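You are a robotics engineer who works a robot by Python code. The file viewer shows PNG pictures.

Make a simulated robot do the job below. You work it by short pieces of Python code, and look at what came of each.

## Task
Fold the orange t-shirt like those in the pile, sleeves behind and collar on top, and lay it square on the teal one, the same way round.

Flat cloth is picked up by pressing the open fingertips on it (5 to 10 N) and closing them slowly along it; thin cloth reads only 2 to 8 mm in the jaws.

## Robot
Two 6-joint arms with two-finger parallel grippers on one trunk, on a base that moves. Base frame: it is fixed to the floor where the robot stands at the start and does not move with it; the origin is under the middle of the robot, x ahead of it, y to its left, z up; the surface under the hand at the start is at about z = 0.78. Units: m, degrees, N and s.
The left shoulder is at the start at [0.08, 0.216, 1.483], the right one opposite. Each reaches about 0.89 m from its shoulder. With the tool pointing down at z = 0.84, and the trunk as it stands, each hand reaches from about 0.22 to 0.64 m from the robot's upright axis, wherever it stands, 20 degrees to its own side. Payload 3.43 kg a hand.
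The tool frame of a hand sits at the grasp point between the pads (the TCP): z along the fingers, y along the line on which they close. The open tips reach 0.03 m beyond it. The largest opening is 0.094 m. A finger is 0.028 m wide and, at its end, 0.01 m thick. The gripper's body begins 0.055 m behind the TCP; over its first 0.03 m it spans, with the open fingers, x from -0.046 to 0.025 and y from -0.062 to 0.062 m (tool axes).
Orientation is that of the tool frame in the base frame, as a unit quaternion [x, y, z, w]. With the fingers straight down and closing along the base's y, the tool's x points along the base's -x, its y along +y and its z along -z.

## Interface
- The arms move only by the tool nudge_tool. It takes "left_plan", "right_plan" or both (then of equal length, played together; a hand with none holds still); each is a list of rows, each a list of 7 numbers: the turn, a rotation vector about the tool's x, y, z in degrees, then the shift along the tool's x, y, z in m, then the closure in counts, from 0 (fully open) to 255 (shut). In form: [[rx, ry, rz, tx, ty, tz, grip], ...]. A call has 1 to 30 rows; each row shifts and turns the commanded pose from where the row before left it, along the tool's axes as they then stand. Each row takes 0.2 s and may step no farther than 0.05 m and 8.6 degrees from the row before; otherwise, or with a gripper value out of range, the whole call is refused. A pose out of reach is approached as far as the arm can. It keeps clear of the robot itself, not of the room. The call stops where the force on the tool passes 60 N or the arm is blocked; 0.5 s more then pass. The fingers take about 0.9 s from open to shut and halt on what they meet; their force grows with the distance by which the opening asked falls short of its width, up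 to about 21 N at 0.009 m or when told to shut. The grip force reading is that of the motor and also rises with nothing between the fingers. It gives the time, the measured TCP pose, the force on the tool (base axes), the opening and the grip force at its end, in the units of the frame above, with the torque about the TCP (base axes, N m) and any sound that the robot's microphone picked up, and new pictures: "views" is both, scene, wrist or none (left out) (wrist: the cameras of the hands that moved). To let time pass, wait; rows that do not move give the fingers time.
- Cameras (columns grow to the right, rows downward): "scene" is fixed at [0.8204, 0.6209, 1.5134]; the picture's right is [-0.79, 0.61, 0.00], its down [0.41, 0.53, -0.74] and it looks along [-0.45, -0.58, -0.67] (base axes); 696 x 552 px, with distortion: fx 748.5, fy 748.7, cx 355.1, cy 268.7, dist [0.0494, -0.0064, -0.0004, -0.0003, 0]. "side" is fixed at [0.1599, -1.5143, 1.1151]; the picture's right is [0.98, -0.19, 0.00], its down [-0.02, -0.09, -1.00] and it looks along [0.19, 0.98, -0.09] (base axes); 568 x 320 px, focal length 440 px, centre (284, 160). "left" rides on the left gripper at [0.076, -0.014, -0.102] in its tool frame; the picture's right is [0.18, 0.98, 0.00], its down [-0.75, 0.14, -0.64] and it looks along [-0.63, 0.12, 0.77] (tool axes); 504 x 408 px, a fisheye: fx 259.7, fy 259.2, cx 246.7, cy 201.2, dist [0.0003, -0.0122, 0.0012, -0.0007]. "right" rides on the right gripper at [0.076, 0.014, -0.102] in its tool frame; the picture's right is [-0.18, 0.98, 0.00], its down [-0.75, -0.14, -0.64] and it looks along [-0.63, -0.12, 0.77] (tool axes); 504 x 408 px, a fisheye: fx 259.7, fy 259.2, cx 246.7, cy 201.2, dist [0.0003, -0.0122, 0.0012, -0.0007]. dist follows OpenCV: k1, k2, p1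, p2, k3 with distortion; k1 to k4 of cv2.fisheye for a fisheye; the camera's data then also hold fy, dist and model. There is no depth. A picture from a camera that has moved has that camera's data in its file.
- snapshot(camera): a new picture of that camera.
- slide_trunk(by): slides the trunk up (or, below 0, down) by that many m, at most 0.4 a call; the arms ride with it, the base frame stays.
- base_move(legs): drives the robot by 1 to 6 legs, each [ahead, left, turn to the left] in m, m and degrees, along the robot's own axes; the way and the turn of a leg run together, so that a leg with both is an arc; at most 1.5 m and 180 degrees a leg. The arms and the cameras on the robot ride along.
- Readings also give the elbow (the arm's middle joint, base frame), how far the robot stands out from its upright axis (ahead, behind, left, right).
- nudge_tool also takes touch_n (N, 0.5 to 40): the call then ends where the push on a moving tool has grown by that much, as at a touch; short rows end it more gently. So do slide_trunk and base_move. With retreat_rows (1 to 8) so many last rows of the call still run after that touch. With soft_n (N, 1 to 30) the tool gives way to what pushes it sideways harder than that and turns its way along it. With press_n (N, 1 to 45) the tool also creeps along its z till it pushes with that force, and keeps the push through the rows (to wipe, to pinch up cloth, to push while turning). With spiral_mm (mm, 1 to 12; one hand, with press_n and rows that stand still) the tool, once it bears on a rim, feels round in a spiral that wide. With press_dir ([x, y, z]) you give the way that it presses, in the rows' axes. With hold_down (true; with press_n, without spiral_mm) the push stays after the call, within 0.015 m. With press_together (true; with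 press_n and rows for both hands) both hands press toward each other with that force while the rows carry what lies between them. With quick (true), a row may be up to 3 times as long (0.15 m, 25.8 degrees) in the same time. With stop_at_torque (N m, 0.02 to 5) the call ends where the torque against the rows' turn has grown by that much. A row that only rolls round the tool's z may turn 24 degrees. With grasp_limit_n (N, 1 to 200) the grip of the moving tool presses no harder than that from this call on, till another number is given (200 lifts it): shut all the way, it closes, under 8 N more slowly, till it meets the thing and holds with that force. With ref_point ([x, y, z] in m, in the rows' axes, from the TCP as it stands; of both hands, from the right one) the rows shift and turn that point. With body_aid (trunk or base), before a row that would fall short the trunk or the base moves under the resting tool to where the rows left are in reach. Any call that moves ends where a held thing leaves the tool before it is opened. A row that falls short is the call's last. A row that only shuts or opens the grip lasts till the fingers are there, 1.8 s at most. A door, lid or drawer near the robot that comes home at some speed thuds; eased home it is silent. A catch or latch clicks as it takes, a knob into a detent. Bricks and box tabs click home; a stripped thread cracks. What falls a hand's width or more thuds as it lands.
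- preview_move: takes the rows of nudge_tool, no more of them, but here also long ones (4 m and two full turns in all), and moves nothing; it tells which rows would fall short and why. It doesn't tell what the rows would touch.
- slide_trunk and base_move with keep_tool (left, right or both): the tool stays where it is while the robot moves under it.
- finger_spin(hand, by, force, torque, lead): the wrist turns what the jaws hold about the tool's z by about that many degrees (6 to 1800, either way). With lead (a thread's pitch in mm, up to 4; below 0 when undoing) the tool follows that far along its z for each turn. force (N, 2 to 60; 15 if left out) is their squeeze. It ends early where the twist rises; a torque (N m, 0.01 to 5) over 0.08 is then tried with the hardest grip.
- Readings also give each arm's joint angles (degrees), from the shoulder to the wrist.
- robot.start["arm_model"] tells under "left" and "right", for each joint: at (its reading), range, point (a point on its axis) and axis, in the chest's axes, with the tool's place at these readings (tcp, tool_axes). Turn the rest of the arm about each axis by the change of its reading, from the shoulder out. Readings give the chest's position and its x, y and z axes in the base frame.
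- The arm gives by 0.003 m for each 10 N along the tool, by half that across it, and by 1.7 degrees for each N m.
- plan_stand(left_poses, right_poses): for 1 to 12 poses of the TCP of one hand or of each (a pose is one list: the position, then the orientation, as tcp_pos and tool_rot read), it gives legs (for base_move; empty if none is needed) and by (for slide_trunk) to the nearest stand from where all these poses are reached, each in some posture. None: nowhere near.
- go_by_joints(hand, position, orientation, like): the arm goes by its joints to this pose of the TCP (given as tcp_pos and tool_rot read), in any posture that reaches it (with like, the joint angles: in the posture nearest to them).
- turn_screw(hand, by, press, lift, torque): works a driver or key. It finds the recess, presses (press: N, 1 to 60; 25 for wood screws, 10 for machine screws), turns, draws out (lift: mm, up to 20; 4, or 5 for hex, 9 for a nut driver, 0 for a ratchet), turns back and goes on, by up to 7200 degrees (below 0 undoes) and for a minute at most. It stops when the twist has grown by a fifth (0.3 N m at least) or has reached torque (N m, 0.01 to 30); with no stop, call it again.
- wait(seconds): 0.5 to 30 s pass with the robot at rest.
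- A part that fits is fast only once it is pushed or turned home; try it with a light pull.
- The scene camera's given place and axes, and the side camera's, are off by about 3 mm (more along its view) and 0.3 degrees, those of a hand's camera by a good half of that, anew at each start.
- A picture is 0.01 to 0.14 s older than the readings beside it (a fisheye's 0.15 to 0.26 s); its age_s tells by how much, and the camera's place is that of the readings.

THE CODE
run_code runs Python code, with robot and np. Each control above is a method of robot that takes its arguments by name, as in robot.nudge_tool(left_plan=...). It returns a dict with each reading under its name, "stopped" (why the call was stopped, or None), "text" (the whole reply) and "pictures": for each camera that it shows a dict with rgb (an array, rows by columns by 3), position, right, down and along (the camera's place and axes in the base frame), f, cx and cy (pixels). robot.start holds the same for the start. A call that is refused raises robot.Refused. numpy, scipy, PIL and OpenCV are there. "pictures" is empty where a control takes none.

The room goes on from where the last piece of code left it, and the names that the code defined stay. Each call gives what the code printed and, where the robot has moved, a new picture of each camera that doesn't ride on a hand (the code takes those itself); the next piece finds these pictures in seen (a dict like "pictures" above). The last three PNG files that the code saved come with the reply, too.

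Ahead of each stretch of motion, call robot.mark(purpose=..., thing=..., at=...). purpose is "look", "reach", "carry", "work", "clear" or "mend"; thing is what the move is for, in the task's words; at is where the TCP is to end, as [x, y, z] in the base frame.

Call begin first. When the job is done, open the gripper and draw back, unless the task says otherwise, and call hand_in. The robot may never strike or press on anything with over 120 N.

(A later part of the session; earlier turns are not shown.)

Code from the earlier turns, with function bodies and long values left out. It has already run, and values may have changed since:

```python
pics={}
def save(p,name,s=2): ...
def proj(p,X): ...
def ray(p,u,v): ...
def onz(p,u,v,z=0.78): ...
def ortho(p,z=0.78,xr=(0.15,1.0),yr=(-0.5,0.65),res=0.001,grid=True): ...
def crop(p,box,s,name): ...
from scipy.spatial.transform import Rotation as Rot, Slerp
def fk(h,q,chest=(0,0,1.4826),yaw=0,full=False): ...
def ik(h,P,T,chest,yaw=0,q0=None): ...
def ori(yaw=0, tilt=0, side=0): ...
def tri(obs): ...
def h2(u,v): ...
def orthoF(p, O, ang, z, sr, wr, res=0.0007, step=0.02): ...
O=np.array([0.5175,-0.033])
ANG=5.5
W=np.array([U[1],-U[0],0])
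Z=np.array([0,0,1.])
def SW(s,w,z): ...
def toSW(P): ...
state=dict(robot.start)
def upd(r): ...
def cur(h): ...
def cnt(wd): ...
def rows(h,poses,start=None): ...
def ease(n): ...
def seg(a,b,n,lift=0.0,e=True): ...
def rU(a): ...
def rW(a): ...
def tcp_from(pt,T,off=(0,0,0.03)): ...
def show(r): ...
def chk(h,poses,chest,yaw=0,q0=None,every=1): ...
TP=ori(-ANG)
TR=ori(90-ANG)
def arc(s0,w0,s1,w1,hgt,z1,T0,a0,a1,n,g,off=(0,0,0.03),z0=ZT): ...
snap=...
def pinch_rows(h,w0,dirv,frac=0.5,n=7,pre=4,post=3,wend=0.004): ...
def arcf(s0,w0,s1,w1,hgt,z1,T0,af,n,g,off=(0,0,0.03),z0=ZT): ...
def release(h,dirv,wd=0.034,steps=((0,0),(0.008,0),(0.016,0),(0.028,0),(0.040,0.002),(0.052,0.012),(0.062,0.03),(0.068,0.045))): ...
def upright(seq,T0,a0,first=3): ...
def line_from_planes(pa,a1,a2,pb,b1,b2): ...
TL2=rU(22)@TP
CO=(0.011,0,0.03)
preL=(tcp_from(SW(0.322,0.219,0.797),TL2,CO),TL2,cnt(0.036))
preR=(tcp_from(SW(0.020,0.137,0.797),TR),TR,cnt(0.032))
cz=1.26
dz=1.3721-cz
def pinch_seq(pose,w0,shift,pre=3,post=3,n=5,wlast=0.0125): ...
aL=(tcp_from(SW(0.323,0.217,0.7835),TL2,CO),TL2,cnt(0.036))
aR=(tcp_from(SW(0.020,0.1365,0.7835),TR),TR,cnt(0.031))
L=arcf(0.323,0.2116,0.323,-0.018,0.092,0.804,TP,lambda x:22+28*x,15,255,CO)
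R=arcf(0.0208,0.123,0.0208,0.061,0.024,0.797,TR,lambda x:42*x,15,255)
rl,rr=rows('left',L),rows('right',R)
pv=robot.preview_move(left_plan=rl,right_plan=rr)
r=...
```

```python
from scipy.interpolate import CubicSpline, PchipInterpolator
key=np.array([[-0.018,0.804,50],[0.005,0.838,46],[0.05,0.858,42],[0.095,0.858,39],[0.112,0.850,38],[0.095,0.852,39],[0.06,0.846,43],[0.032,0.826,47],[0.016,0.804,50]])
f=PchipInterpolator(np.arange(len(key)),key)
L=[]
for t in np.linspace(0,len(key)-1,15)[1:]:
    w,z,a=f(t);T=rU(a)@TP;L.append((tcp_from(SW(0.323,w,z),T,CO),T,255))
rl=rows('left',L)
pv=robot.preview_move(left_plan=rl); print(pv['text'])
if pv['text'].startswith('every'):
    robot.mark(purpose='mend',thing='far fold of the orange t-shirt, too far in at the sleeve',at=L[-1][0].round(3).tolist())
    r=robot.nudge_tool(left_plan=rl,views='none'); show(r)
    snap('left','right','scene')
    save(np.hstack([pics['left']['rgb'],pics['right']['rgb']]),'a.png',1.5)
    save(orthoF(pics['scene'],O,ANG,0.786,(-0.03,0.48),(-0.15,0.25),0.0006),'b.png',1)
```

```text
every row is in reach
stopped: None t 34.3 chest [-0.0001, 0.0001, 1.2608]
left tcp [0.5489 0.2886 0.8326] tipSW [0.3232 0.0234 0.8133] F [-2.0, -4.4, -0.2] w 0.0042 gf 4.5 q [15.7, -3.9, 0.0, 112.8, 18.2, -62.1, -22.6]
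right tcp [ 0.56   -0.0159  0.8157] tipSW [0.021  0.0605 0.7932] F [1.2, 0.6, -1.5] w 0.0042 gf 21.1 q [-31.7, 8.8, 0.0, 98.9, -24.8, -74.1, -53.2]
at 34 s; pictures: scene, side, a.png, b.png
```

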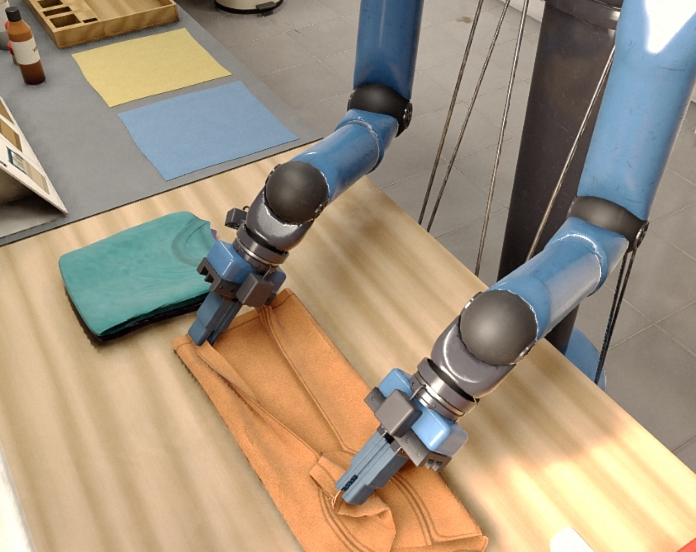

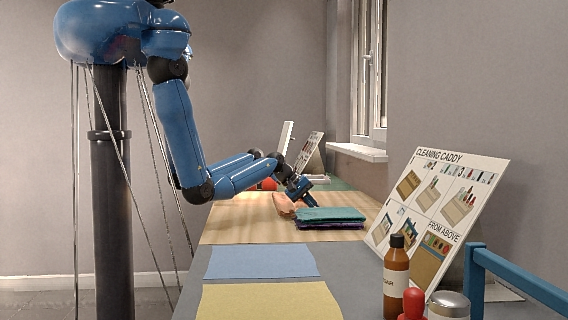

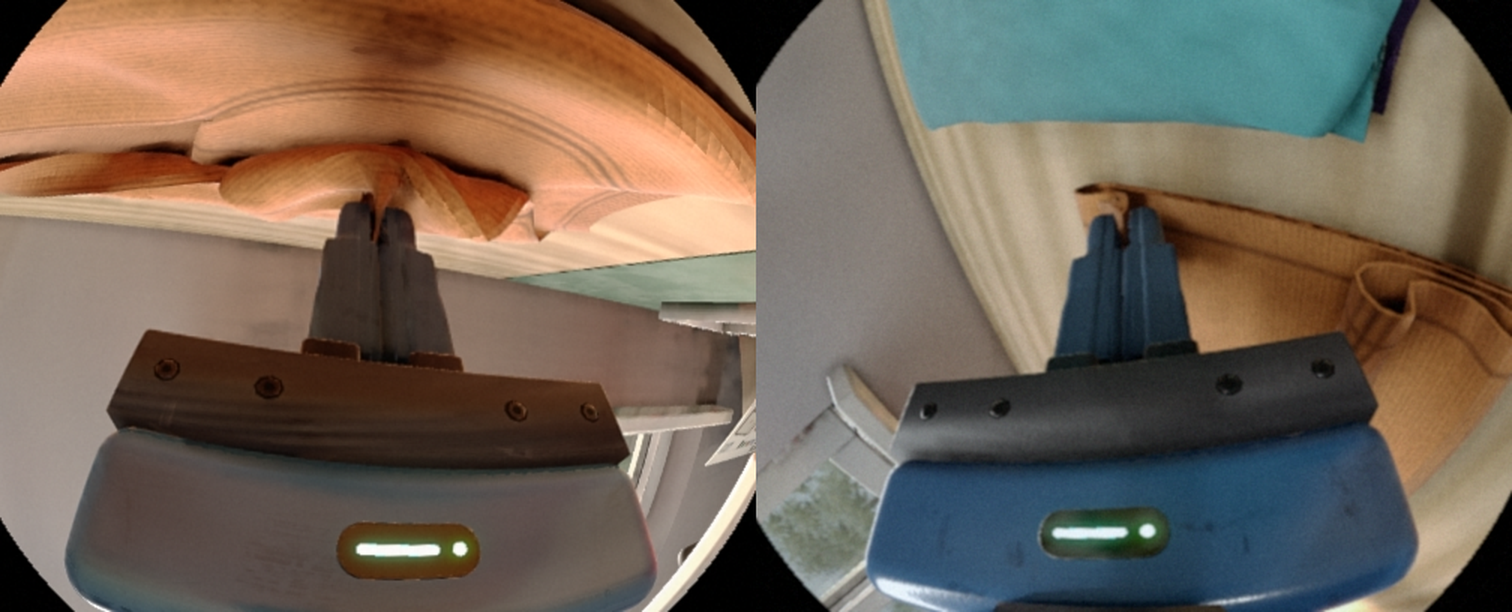

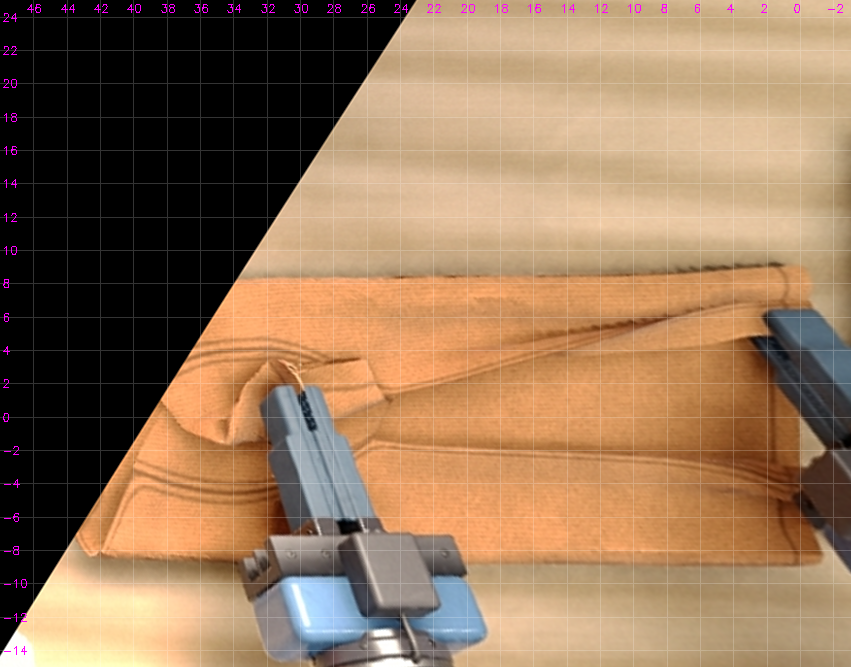

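```python
PL,TL=cur('left');PR,TRr=cur('right')
tipL=toSW(PL+0.03*TL[:,2]);tipR=toSW(PR+0.03*TRr[:,2])
def pose(s,w,z,T,g,off=(0,0,0.03)): return (tcp_from(SW(s,w,z),T,off),T,g)
gl,gr=cnt(0.042),cnt(0.026)
L=[pose(0.323,0.021,0.809,rU(50)@TP,255),pose(0.323,0.018,0.806,rU(50)@TP,255),
   pose(0.323,0.018,0.806,rU(50)@TP,gl),pose(0.323,0.017,0.806,rU(50)@TP,gl),pose(0.323,0.014,0.806,rU(50)@TP,gl),
   pose(0.323,0.002,0.808,rU(50)@TP,gl),pose(0.323,-0.014,0.814,rU(47)@TP,gl),pose(0.320,-0.024,0.830,rU(41)@TP,gl),pose(0.312,-0.022,0.850,rU(34)@TP,gl),pose(0.30,-0.012,0.865,rU(27)@TP,gl),pose(0.29,-0.004,0.872,rU(22)@TP,gl)]
R=[pose(0.021,0.056,0.7935,rU(42)@TR,255),pose(0.021,0.051,0.794,rU(42)@TR,255),
   pose(0.021,0.052,0.7975,rU(42)@TR,gr),pose(0.021,0.055,0.801,rU(42)@TR,gr),pose(0.021,0.053,0.802,rU(42)@TR,gr),
   pose(0.021,0.041,0.803,rU(42)@TR,gr),pose(0.021,0.026,0.806,rU(41)@TR,gr),pose(0.021,0.012,0.818,rU(38)@TR,gr),pose(0.021,0.0,0.834,rU(34)@TR,gr),pose(0.021,-0.010,0.846,rU(30)@TR,gr),pose(0.021,-0.016,0.852,rU(27)@TR,gr)]
rl,rr=rows('left',L),rows('right',R)
pv=robot.preview_move(left_plan=rl,right_plan=rr); print(pv['text'])
if pv['text'].startswith('every'):
    robot.mark(purpose='clear',thing='far flap of the orange t-shirt',at=L[-1][0].round(3).tolist())
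    r=robot.nudge_tool(left_plan=rl,right_plan=rr,views='none'); show(r)
    snap('left','right','scene','side')
    save(np.hstack([pics['left']['rgb'],pics['right']['rgb']]),'a.png',1.5)
    save(orthoF(pics['scene'],O,ANG,0.786,(-0.03,0.48),(-0.15,0.15),0.0005),'b.png',1)
    crop(pics['side'],(240,160,380,240),8,'c.png')
```

```text
every row is in reach
stopped: None t 37.1 chest [0.0005, -0.0, 1.2607]
left tcp [0.5297 0.2573 0.8993] tipSW [ 0.2902 -0.0046  0.8714] F [-2.5, -0.9, -3.5] w 0.042 gf 0.1 q [7.5, 11.8, 0.0, 118.3, 5.1, -108.8, -10.1]
right tcp [ 0.4899 -0.0094  0.8786] tipSW [ 0.0209 -0.016   0.8519] F [2.2, 0.3, -3.3] w 0.0262 gf 0.1 q [-34.2, 10.1, 0.0, 114.7, -17.3, -102.5, -57.5]
at 37 s; pictures: scene, side, a.png, b.png, c.png
```

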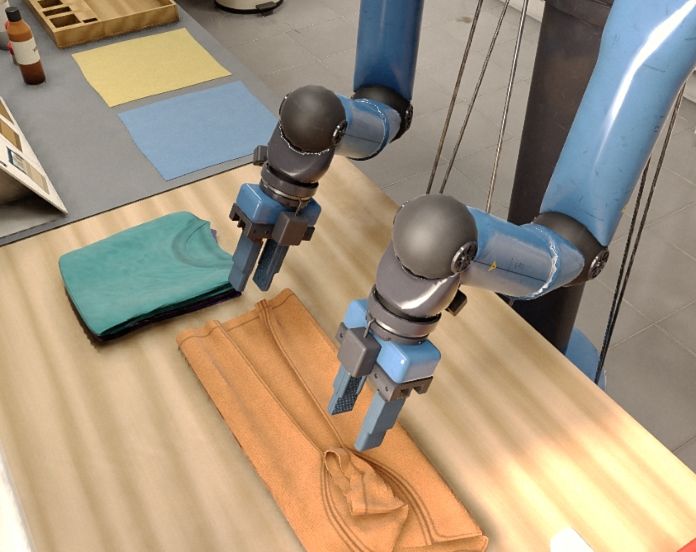

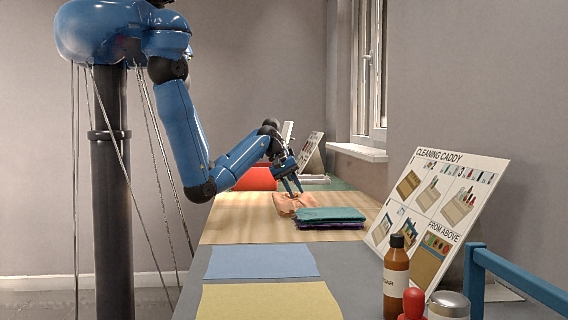

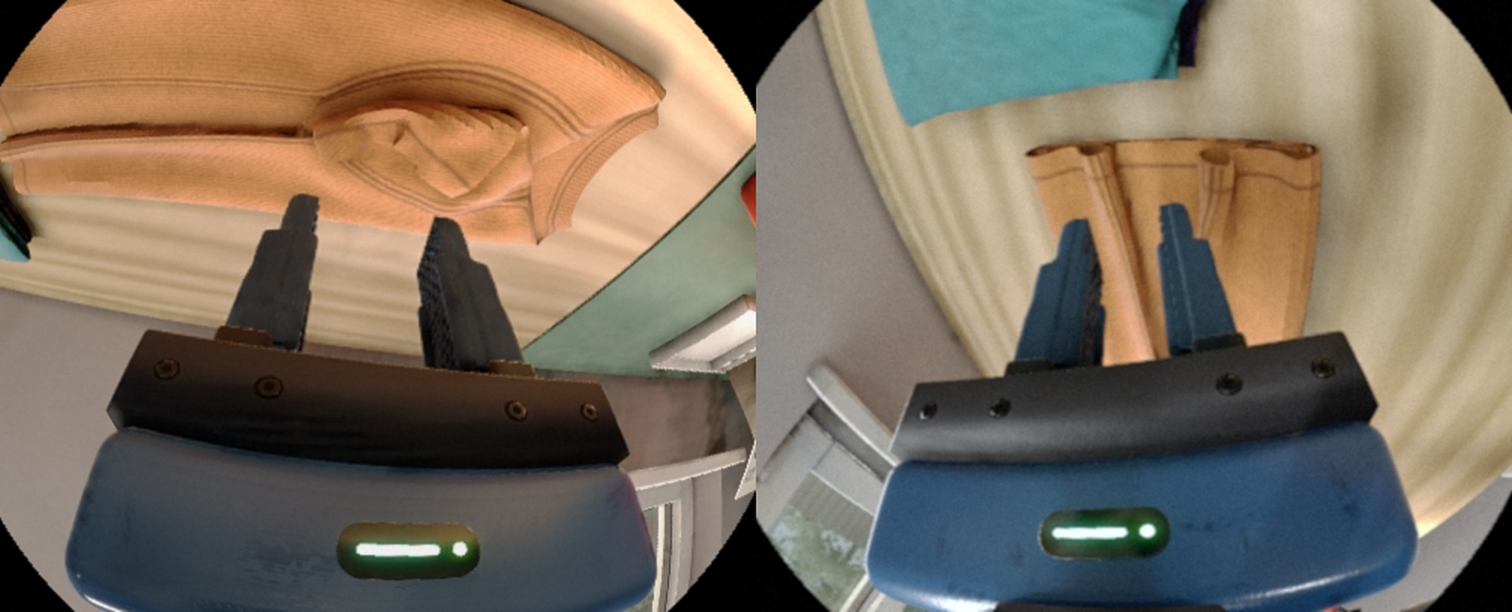

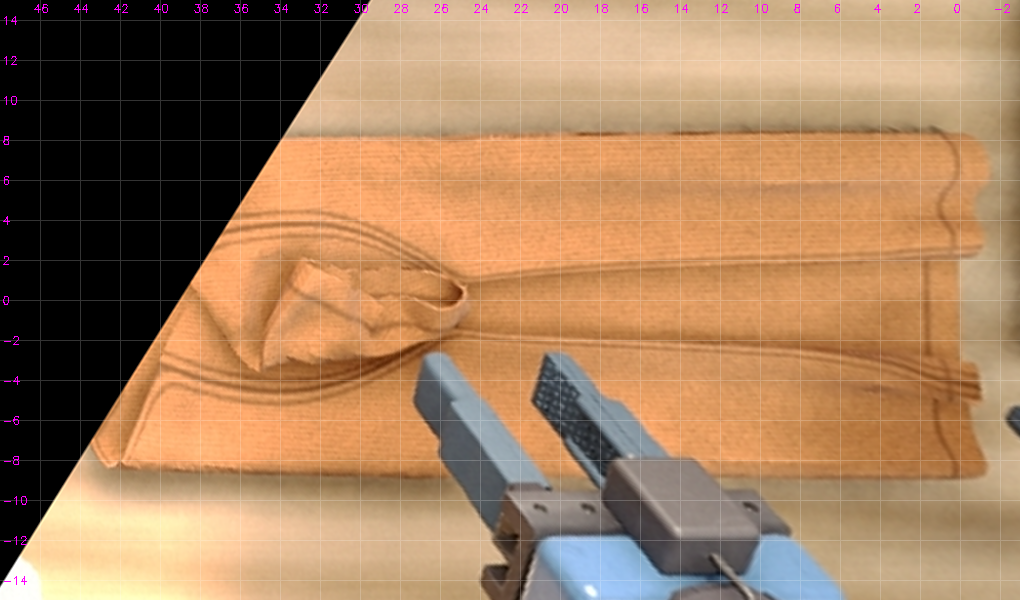

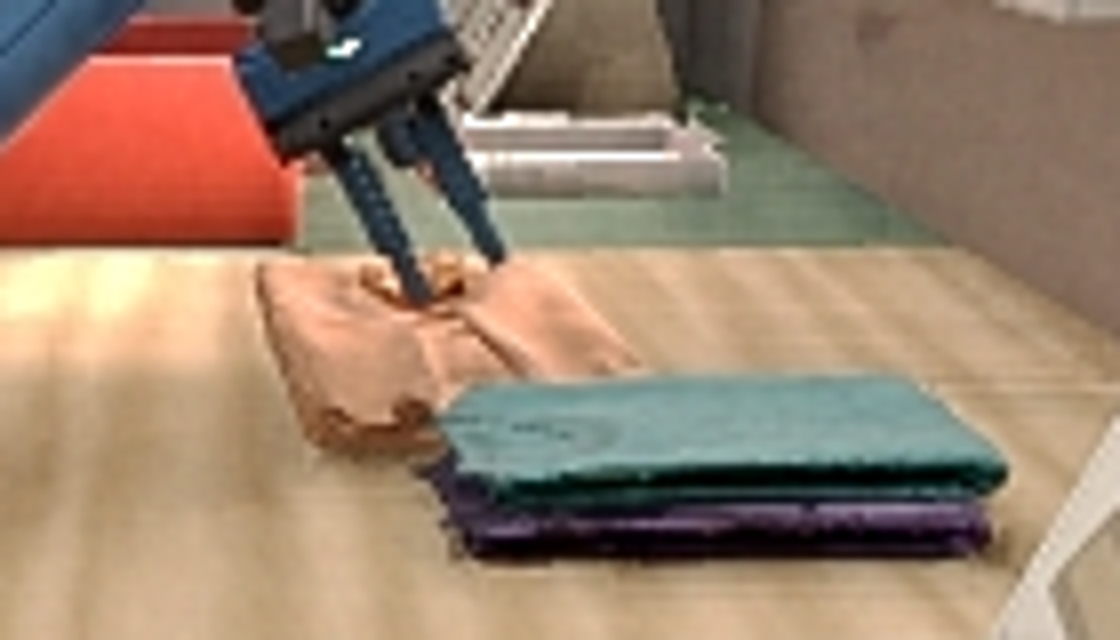

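```python
crop(pics['scene'],(300,430,430,552),8,'a.png');crop(pics['left'],(190,30,390,180),6,'b.png')
ims=[]
for z in (0.80,0.81,0.82):
    ims.append(np.vstack([orthoF(pics[c],O,ANG,z,(0.24,0.42),(-0.07,0.08),0.0004,0.01) for c in ('scene','left')]))
save(np.hstack(ims),'c.png',1)
```

```text
at 37 s; pictures: a.png, b.png, c.png
```

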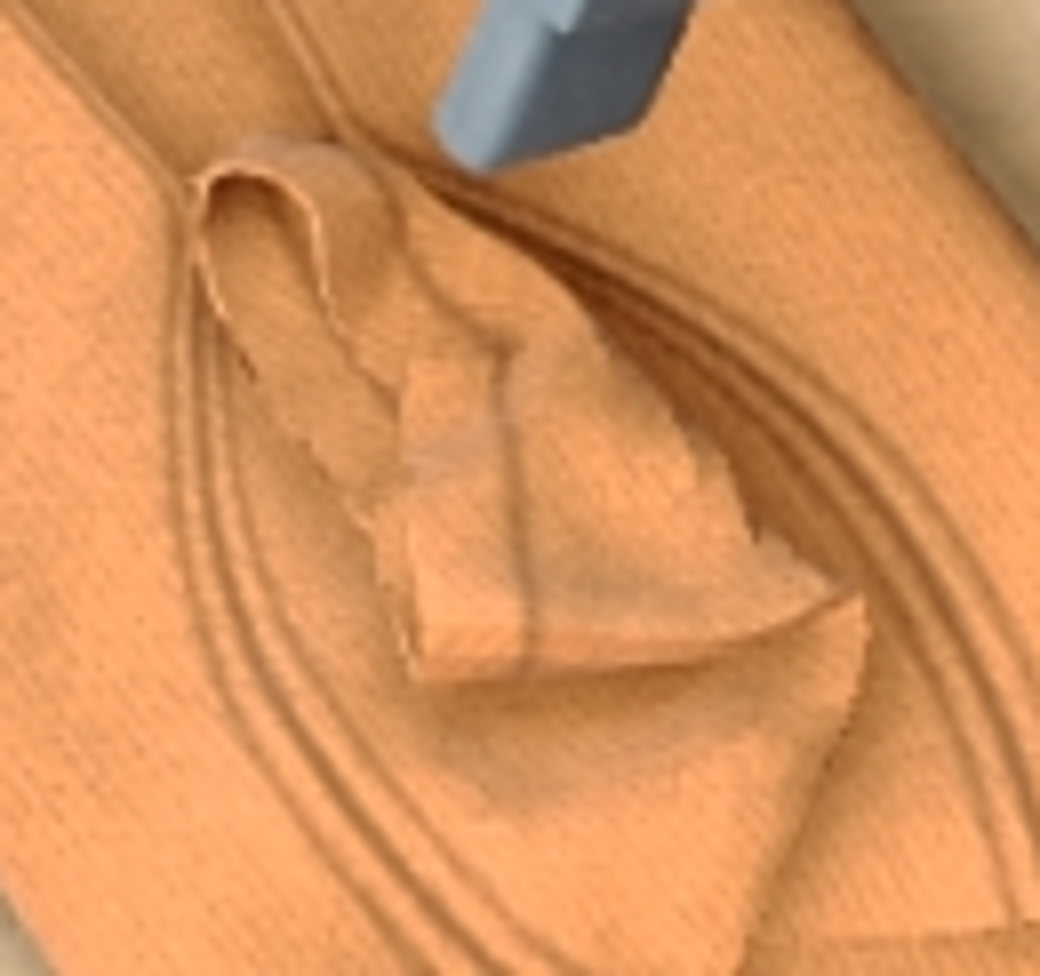

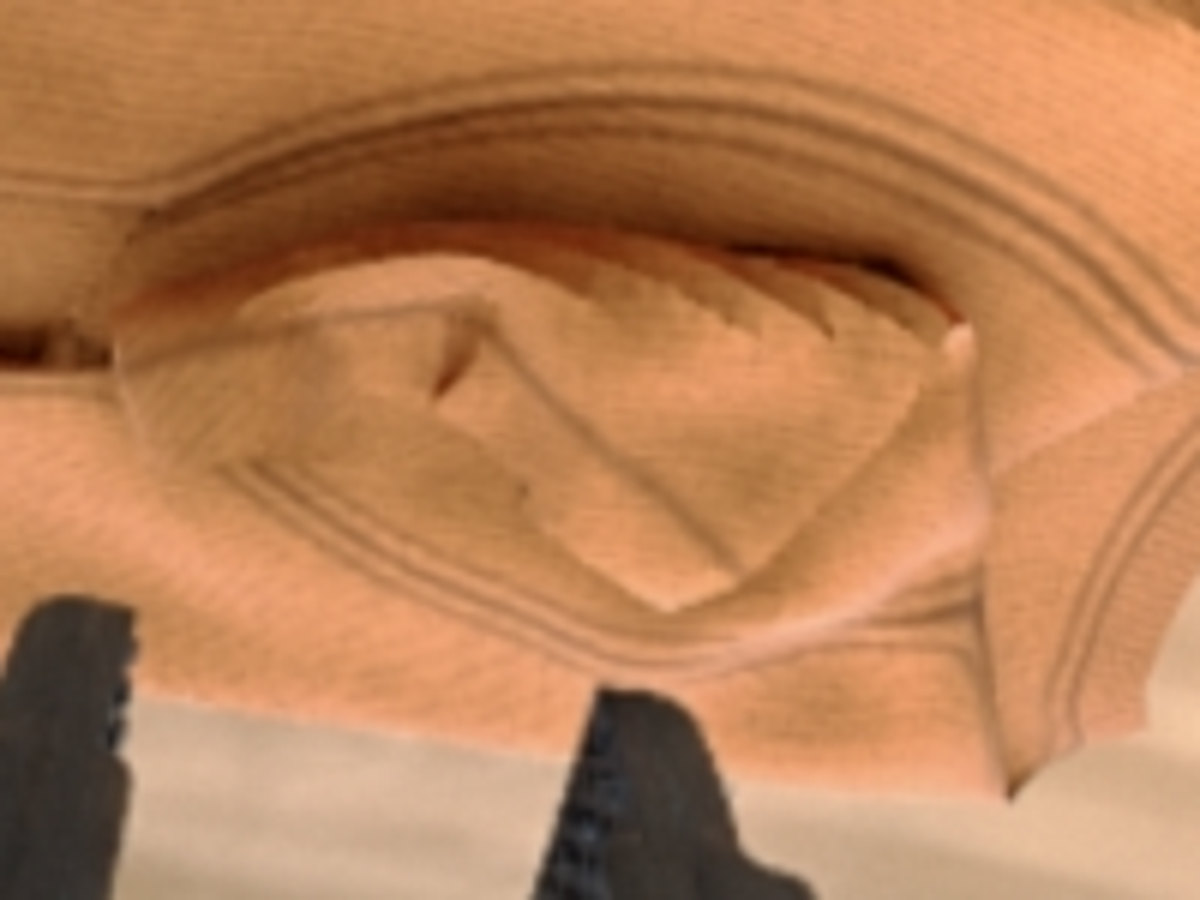

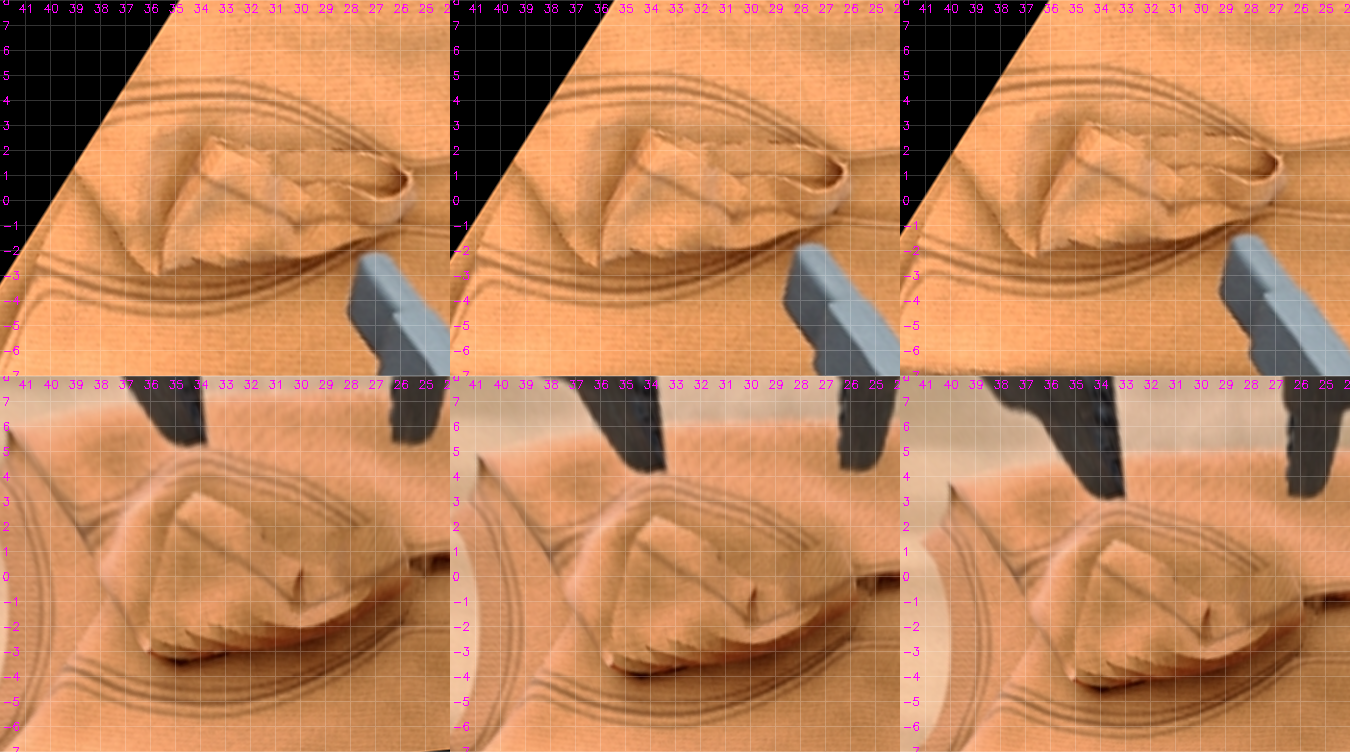

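```python
def oriS(yaw,tilt): return ori(yaw-ANG,tilt)      # yaw relative to the shirt's frame
def segdist(a0,a1,b0,b1):
    t=np.linspace(0,1,25)[:,None];A=a0+(a1-a0)*t;B=b0+(b1-b0)*t
    return np.linalg.norm(A[:,None]-B[None],axis=2).min()
def caps(h,q,chest,yaw):
    P,T,pts=fk(h,q,np.array(chest),yaw,True);f=lambda *v:P+T@np.array(v)
    return [('upper',pts[1],pts[3],0.055),('fore',pts[3],pts[5],0.05),('wrist',pts[5],f(0,0,-0.11),0.045),
            ('body',f(0,-0.045,-0.075),f(0,0.045,-0.075),0.028),('box',f(-0.028,0,-0.07),f(-0.028,0,-0.09),0.025),
            ('cam',f(0.03,0,-0.135),f(0.08,0.014*(1 if h=='right' else -1),-0.108),0.022),('fing',f(0,0,-0.05),f(0,0,0.02),0.02)]
def chk2(L,R,chest,yaw=0,every=2,qL=None,qR=None):
    for i,(a,b) in enumerate(zip(L,R)):
        qL,eL=ik('left',a[0],a[1],np.array(chest),yaw,qL);qR,eR=ik('right',b[0],b[1],np.array(chest),yaw,qR)
        best=min((segdist(x[1],x[2],y[1],y[2])-x[3]-y[3],x[0],y[0]) for x in caps('left',qL,chest,yaw) for y in caps('right',qR,chest,yaw))
        if i%every==0 or eL>.5 or eR>.5 or i==len(L)-1:
            print(i,'L',np.delete(qL,2).round(0).astype(int),'%.0f'%eL,'R',np.delete(qR,2).round(0).astype(int),'%.0f'%eR,'gap %.3f %s %s'%best)
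def hemarc(p0,p1,hgt,o0,o1,n=18,g=255):
    out=[];sl=Slerp([0,1],Rot.from_matrix([o0,o1]))
    for x in ease(n):
        th=np.pi*x;c=(1-np.cos(th))/2;T=sl(min(x,1)).as_matrix();p=np.array(p0)+(np.array(p1)-np.array(p0))*c
        out.append((tcp_from(SW(p[0],p[1],p[2]+hgt*np.sin(th)),T,CO),T,g))
    return out
TLh=oriS(-35,30);TRh=oriS(45,20)
for by,cz in ((0.10,1.33),(0.13,1.35),(0.13,1.32)):
    print(by,cz)
    L=hemarc((0.04,-0.056,0.785),(0.375,-0.056,0.82),0.13,TLh,oriS(-60,35));R=hemarc((0.036,0.048,0.785),(0.371,0.048,0.82),0.13,TRh,oriS(45,35))
    chk2(L,R,(0.005,by,cz),every=3)
```

```text
0.1 1.33
0 L [-38   4  99   2 -73  -4] 0 R [ -9  13  90  10 -85 -30] 0 gap 0.014 box body
3 L [-34   3 110   6 -83 -10] 0 R [-11  14  98  10 -92 -26] 0 gap 0.012 box body
6 L [-21   3 121  15 -96 -23] 0 R [-20  20 101   8 -96 -17] 0 gap 0.009 box body
9 L [   0    4  124   27 -106  -42] 0 R [-31  27  92   4 -91  -8] 0 gap 0.007 box body
12 L [  15    5  116   34 -108  -60] 0 R [-38  33  75   1 -76  -1] 0 gap 0.006 box body
15 L [  21    6  104   36 -104  -74] 0 R [-41  35  61  -1 -62   2] 0 gap 0.006 box body
17 L [  22    6   99   36 -101  -79] 0 R [-41  35  55  -1 -55   2] 0 gap 0.006 box body
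0.13 1.35
0 L [-41   6  92   0 -69   0] 0 R [ -5  12  88  11 -83 -34] 0 gap 0.014 box body
3 L [-37   5 104   4 -78  -7] 0 R [ -8  13  96  12 -90 -30] 0 gap 0.012 box body
6 L [-25   3 117  13 -91 -20] 0 R [-16  17 101  10 -94 -21] 0 gap 0.009 box body
9 L [  -6    2  122   25 -100  -39] 0 R [-28  24  93   6 -89 -11] 0 gap 0.007 box body
12 L [  11    3  114   33 -102  -59] 0 R [-36  29  78   2 -75  -4] 0 gap 0.006 box body
15 L [ 17   3 103  35 -99 -73] 0 R [-39  31  64   1 -61  -1] 0 gap 0.006 box body
17 L [ 18   4  98  35 -96 -78] 0 R [-39  32  58   0 -54  -1] 0 gap 0.006 box body
0.13 1.32
0 L [-41   7  97   0 -74   0] 0 R [ -5  12  93  11 -88 -33] 0 gap 0.014 box body
3 L [-37   7 108   4 -84  -7] 0 R [ -8  14 100  12 -95 -29] 0 gap 0.012 box body
6 L [-25   5 120  13 -96 -19] 0 R [-16  19 104  10 -99 -20] 0 gap 0.009 box body
9 L [  -6    5  125   25 -105  -37] 0 R [-28  26  96   6 -94 -10] 0 gap 0.007 box body
12 L [  11    5  118   33 -107  -56] 0 R [-36  30  82   2 -80  -4] 0 gap 0.006 box body
15 L [  17    5  108   35 -103  -69] 0 R [-39  31  69   1 -66  -1] 0 gap 0.006 box body
17 L [  18    4  103   35 -100  -75] 0 R [-39  31  64   0 -60  -1] 0 gap 0.006 box body
at 37 s; pictures: none, as the robot has not moved
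```

```python
for (l0,r0,l1,r1) in (((-30,38),(55,15),(-40,42),(65,30)),((-30,35),(45,10),(-40,40),(60,30)),((-25,38),(45,12),(-35,42),(70,32))):
    print(l0,r0,l1,r1)
    L=hemarc((0.04,-0.059,0.785),(0.375,-0.059,0.82),0.13,oriS(*l0),oriS(*l1));R=hemarc((0.036,0.050,0.785),(0.371,0.050,0.82),0.13,oriS(*r0),oriS(*r1))
    chk2(L,R,(0.005,0.10,1.33),every=4)
save(np.hstack([orthoF(pics['right'],O,ANG,z,(-0.03,0.1),(-0.11,0.11),0.0003,0.01) for z in (0.783,0.79)]),'a.png',1)
```

```text
(-30, 38) (55, 15) (-40, 42) (65, 30)
0 L [-40  -1 102  -3 -63   4] 0 R [ -9  17  86  10 -91 -39] 0 gap 0.036 box body
4 L [-33  -3 117   3 -76  -4] 0 R [ -13   20   95   12 -100  -35] 0 gap 0.035 box body
8 L [ -9  -4 130  20 -90 -25] 0 R [-25  29  90  11 -99 -26] 0 gap 0.035 box body
12 L [ 17  -3 122  35 -94 -50] 0 R [-35  38  68  10 -81 -21] 0 gap 0.037 box body
16 L [ 24  -3 108  39 -88 -64] 0 R [-37  41  48  12 -62 -25] 0 gap 0.039 box body
17 L [ 24  -3 106  39 -87 -66] 0 R [-37  42  45  13 -59 -26] 0 gap 0.040 box body
(-30, 35) (45, 10) (-40, 40) (60, 30)
0 L [-40   0 101  -2 -67   4] 0 R [-11  19  83   5 -93 -28] 0 gap 0.041 box body
4 L [-33  -1 116   3 -80  -4] 0 R [ -15   21   93    7 -102  -26] 0 gap 0.036 box body
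8 L [ -9  -3 129  18 -93 -24] 0 R [ -27   30   89    8 -100  -18] 0 gap 0.031 box body
12 L [ 16  -2 122  33 -96 -48] 0 R [-36  38  68   7 -81 -14] 0 gap 0.030 box body
16 L [ 23  -3 109  36 -89 -63] 0 R [-38  41  50   9 -62 -18] 0 gap 0.032 box body
17 L [ 23  -3 107  37 -88 -65] 0 R [-38  41  47   9 -59 -19] 0 gap 0.032 box body
(-25, 38) (45, 12) (-35, 42) (70, 32)
0 L [-42  -1 102  -7 -63  12] 0 R [-11  18  85   6 -92 -29] 0 gap 0.044 box body
4 L [-35  -3 117  -1 -76   2] 0 R [ -14   21   94    9 -101  -28] 0 gap 0.039 box body
8 L [-11  -5 131  16 -88 -20] 0 R [-25  29  90  11 -99 -23] 0 gap 0.037 box body
12 L [ 15  -5 124  32 -91 -45] 0 R [-35  37  68  12 -81 -23] 0 gap 0.039 box body
16 L [ 23  -5 110  37 -85 -60] 0 R [-36  41  49  16 -62 -31] 0 gap 0.044 box body
17 L [ 23  -5 108  37 -83 -62] 0 R [-36  41  45  17 -59 -34] 0 gap 0.045 box body
at 37 s; pictures: a.png
```

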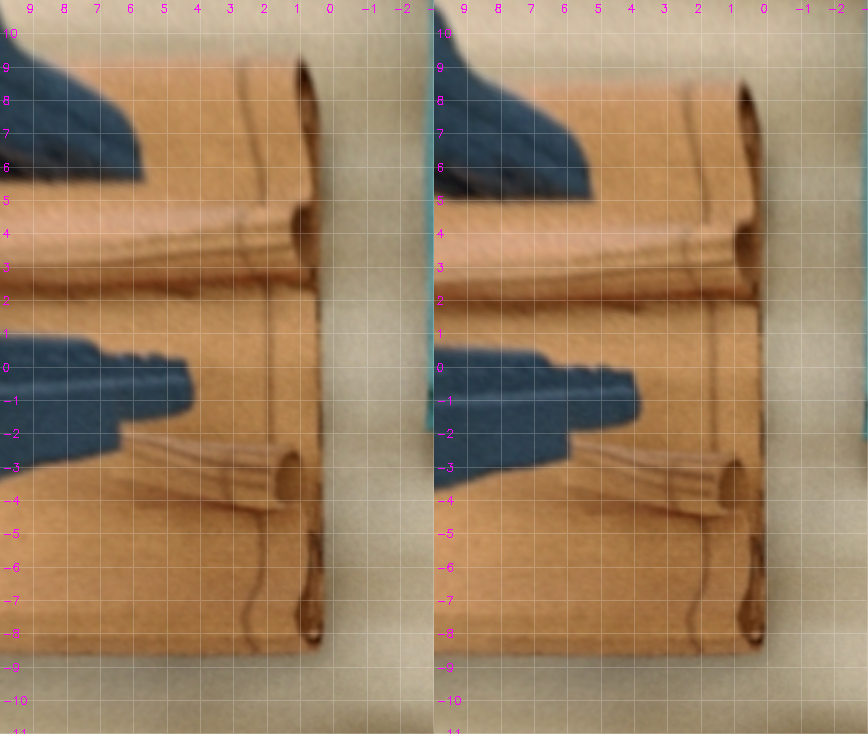

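```python
TLh=oriS(-30,35);TRh=oriS(45,10)
preL=pose(0.030,-0.066,0.805,TLh,cnt(0.04),CO); preR=pose(0.030,0.057,0.807,TRh,cnt(0.04))
robot.mark(purpose='reach',thing='hem corners of the orange t-shirt',at=preL[0].round(3).tolist())
show(robot.slide_trunk(by=0.07,keep_tool='both'))
r=robot.base_move(legs=[[0,0.10,0]],keep_tool='both'); show(r); print(r['robot x, y, heading'])
L=seg((*cur('left'),cnt(0.04)),preL,12,lift=0.012); R=seg((*cur('right'),cnt(0.04)),preR,12,lift=0.0)
chk2(L,R,state['chest position'],state['robot x, y, heading'][2],every=2)
rl,rr=rows('left',L),rows('right',R)
pv=robot.preview_move(left_plan=rl,right_plan=rr); print(pv['text'])
```

```text
stopped: None t 38.7 chest [0.0003, 0.0001, 1.3307]
left tcp [0.53   0.2574 0.8986] tipSW [ 0.2902 -0.0042  0.8707] F [-1.4, -1.8, -1.7] w 0.042 gf 0.1 q [7.5, 6.6, 0.0, 110.9, 4.9, -96.3, -11.3]
right tcp [ 0.49   -0.0094  0.8776] tipSW [ 0.0209 -0.0159  0.8509] F [1.8, 0.8, -1.8] w 0.0262 gf 0.1 q [-34.2, 6.0, 0.0, 106.3, -16.9, -90.5, -53.8]
stopped: None t 41.2 chest [0.0003, 0.1021, 1.3306]
left tcp [0.5297 0.2583 0.8992] tipSW [ 0.2911 -0.0046  0.8713] F [-1.8, -2.0, 2.1] w 0.042 gf 0.0 q [-7.7, 6.6, 0.0, 111.1, -0.8, -95.9, 2.3]
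right tcp [ 0.4899 -0.0091  0.8787] tipSW [ 0.0212 -0.0161  0.852 ] F [0.9, 2.2, -2.6] w 0.0262 gf 0.1 q [-19.8, -1.0, 0.0, 114.7, -11.1, -88.7, -67.0]
[0.0019, 0.1041, -0.1]
0 L [ -9   6 112  -1 -95   2] 0 R [-19   0 113 -10 -89 -65] 0 gap 0.133 body box
2 L [-14   4 113  -1 -92   3] 0 R [-18   3 109  -9 -91 -60] 0 gap 0.098 body box
4 L [-21   2 113  -1 -88   4] 0 R [-16   7 104  -6 -93 -52] 0 gap 0.068 body body
6 L [-28   1 111  -2 -82   5] 0 R [-14  12  97  -2 -95 -44] 0 gap 0.036 body body
8 L [-35   0 107  -3 -75   6] 0 R [-12  15  91   1 -95 -36] 0 gap 0.025 box body
10 L [-40   1 103  -3 -70   6] 0 R [-10  18  86   4 -95 -31] 0 gap 0.038 box body
11 L [-41   1 101  -4 -68   6] 0 R [-10  19  84   5 -95 -29] 0 gap 0.039 wrist fore
every row is in reach
at 41 s; pictures: scene, side
```

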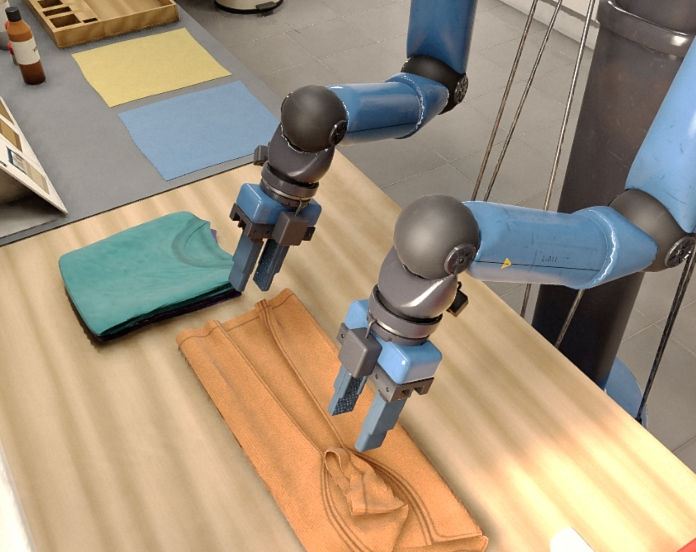

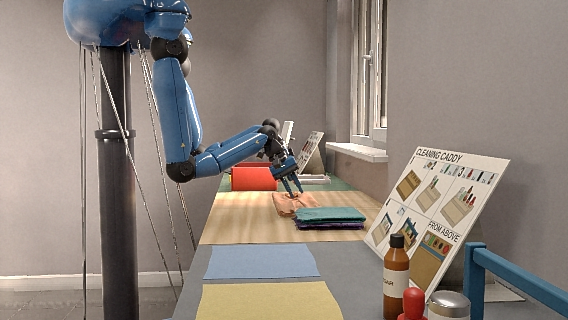

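```python
R=seg((*cur('right'),cnt(0.04)),preR,9); R+=[R[-1]]*3
rl,rr=rows('left',L),rows('right',R)
pv=robot.preview_move(left_plan=rl,right_plan=rr); print(pv['text'])
if pv['text'].startswith('every'):
    robot.mark(purpose='reach',thing='hem corners of the orange t-shirt',at=preL[0].round(3).tolist())
    r=robot.nudge_tool(left_plan=rl,right_plan=rr,views='none'); show(r)
    snap('left','right','scene')
    save(np.hstack([pics['left']['rgb'],pics['right']['rgb']]),'a.png',1.5)
    save(np.hstack([orthoF(pics[c],O,ANG,0.788,(-0.03,0.1),(-0.11,0.11),0.0003,0.01) for c in ('left','right','scene')]),'b.png',1)
```

```text
every row is in reach
stopped: None t 44.2 chest [0.0003, 0.1009, 1.3306]
left tcp [0.4479 0.007  0.8364] tipSW [ 0.0246 -0.0582  0.8118] F [-0.8, -0.8, -1.8] w 0.0392 gf 0.1 q [-41.5, 1.3, 0.0, 101.7, -3.8, -68.1, 6.6]
right tcp [ 0.5734 -0.0129  0.8364] tipSW [0.0291 0.0574 0.8069] F [-0.4, -0.6, -1.0] w 0.04 gf 0.0 q [-9.7, 19.4, 0.0, 83.9, 5.2, -94.6, -29.2]
at 44 s; pictures: scene, side, a.png, b.png
```

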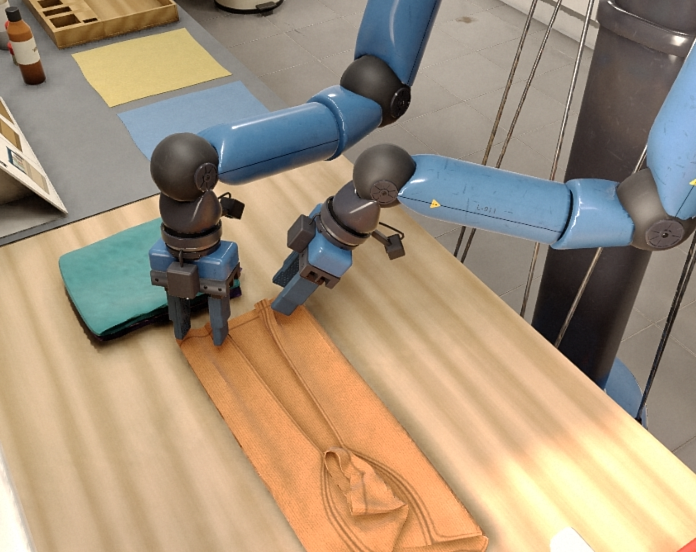

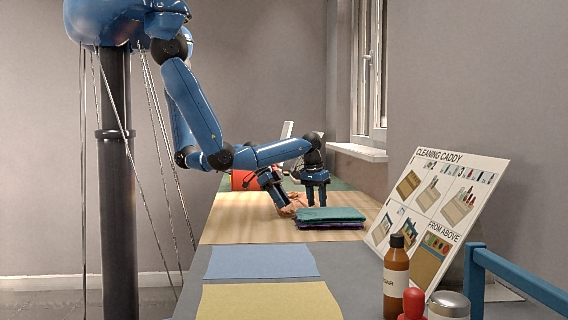

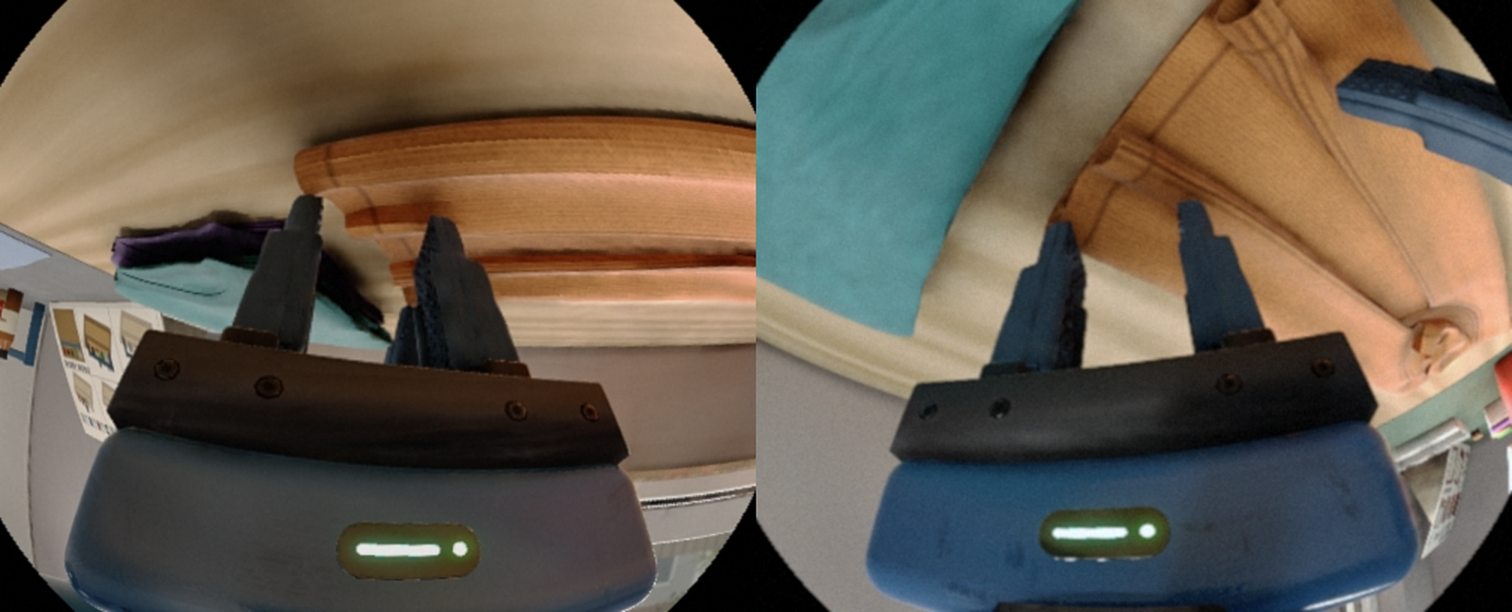

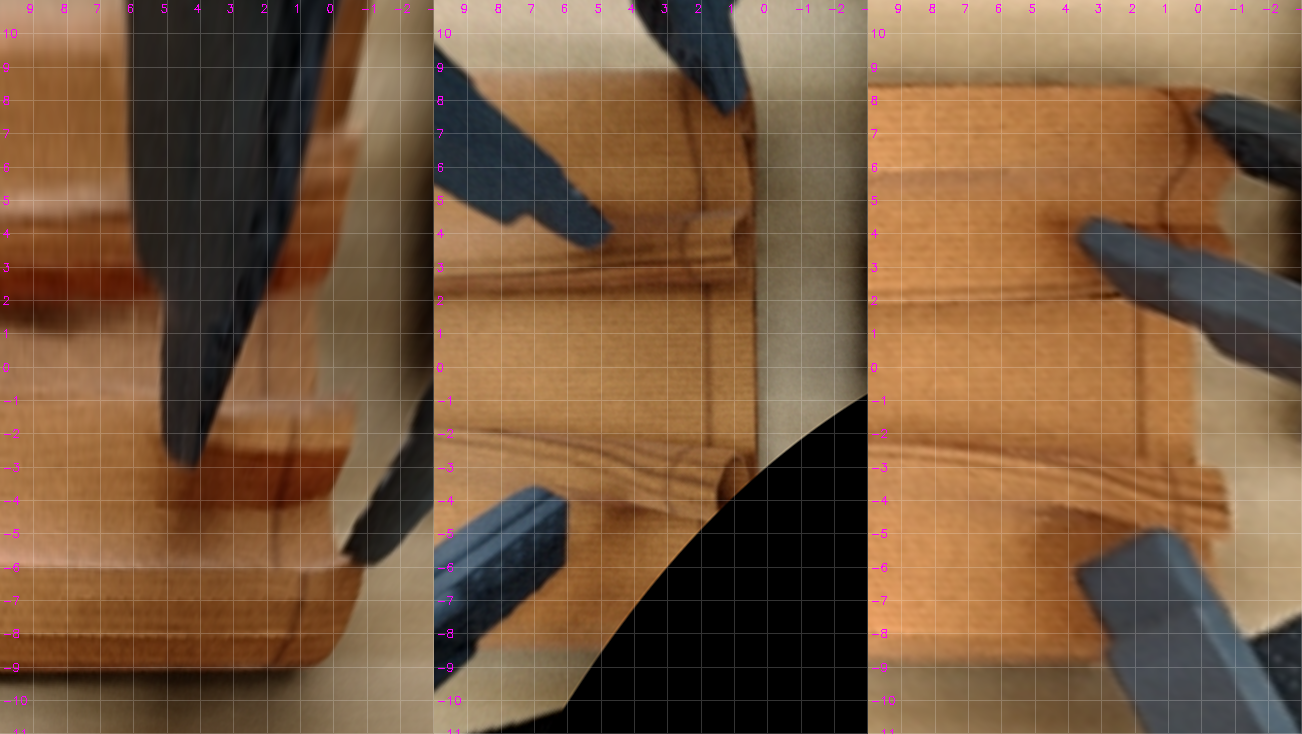

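```python
aL=pose(0.031,-0.066,0.786,TLh,cnt(0.04),CO); aR=pose(0.0305,0.057,0.788,TRh,cnt(0.04))
robot.mark(purpose='reach',thing='hem corners of the orange t-shirt',at=aL[0].round(3).tolist())
r=robot.nudge_tool(left_plan=rows('left',seg((*cur('left'),aL[2]),aL,3)),right_plan=rows('right',seg((*cur('right'),aR[2]),aR,3)),views='none'); show(r)
L=pinch_seq((*cur('left'),0),0.04,TLh[:,1]*0.016,pre=4,n=6,wlast=0.016); R=pinch_seq((*cur('right'),0),0.04,TRh[:,1]*0.016,pre=4,n=6,wlast=0.016)
robot.mark(purpose='work',thing='pinch the hem corners of the orange t-shirt',at=L[-1][0].round(3).tolist())
a=np.radians(22)
r=robot.nudge_tool(left_plan=rows('left',L),right_plan=rows('right',R),press_n=7,press_dir=[float(np.sin(a)),0,float(np.cos(a))],views='none'); show(r)
snap('left','right','scene')
save(np.hstack([pics['left']['rgb'],pics['right']['rgb']]),'a.png',1.5)
save(orthoF(pics['scene'],O,ANG,0.786,(-0.03,0.48),(-0.15,0.15),0.0005),'b.png',1)
```

```text
stopped: None t 45.3 chest [0.0, 0.101, 1.3307]
left tcp [0.4481 0.0092 0.8174] tipSW [ 0.0267 -0.0582  0.7929] F [-1.9, -1.5, 1.6] w 0.0389 gf 0.0 q [-41.2, 0.9, 0.0, 98.7, -3.7, -64.7, 6.5]
right tcp [ 0.573  -0.0116  0.8184] tipSW [0.0302 0.0571 0.7889] F [1.0, -0.6, 0.9] w 0.04 gf 0.1 q [-10.0, 18.9, 0.0, 81.4, 4.7, -91.3, -28.8]
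stopped: None t 48.3 chest [-0.0017, 0.1007, 1.3307]
left tcp [0.4573 0.0202 0.8162] tipSW [ 0.0383 -0.05    0.7918] F [-2.9, -4.6, 4.8] w 0.004 gf 7.5 q [-38.6, 0.7, 0.0, 98.4, -1.6, -63.5, 3.2]
right tcp [ 5.624e-01 -2.000e-04  8.160e-01] tipSW [0.0404 0.0454 0.7865] F [2.0, -2.1, 8.0] w 0.0042 gf 16.6 q [-11.7, 17.8, 0.0, 82.5, 4.1, -91.3, -27.1]
at 48 s; pictures: scene, side, a.png, b.png
```

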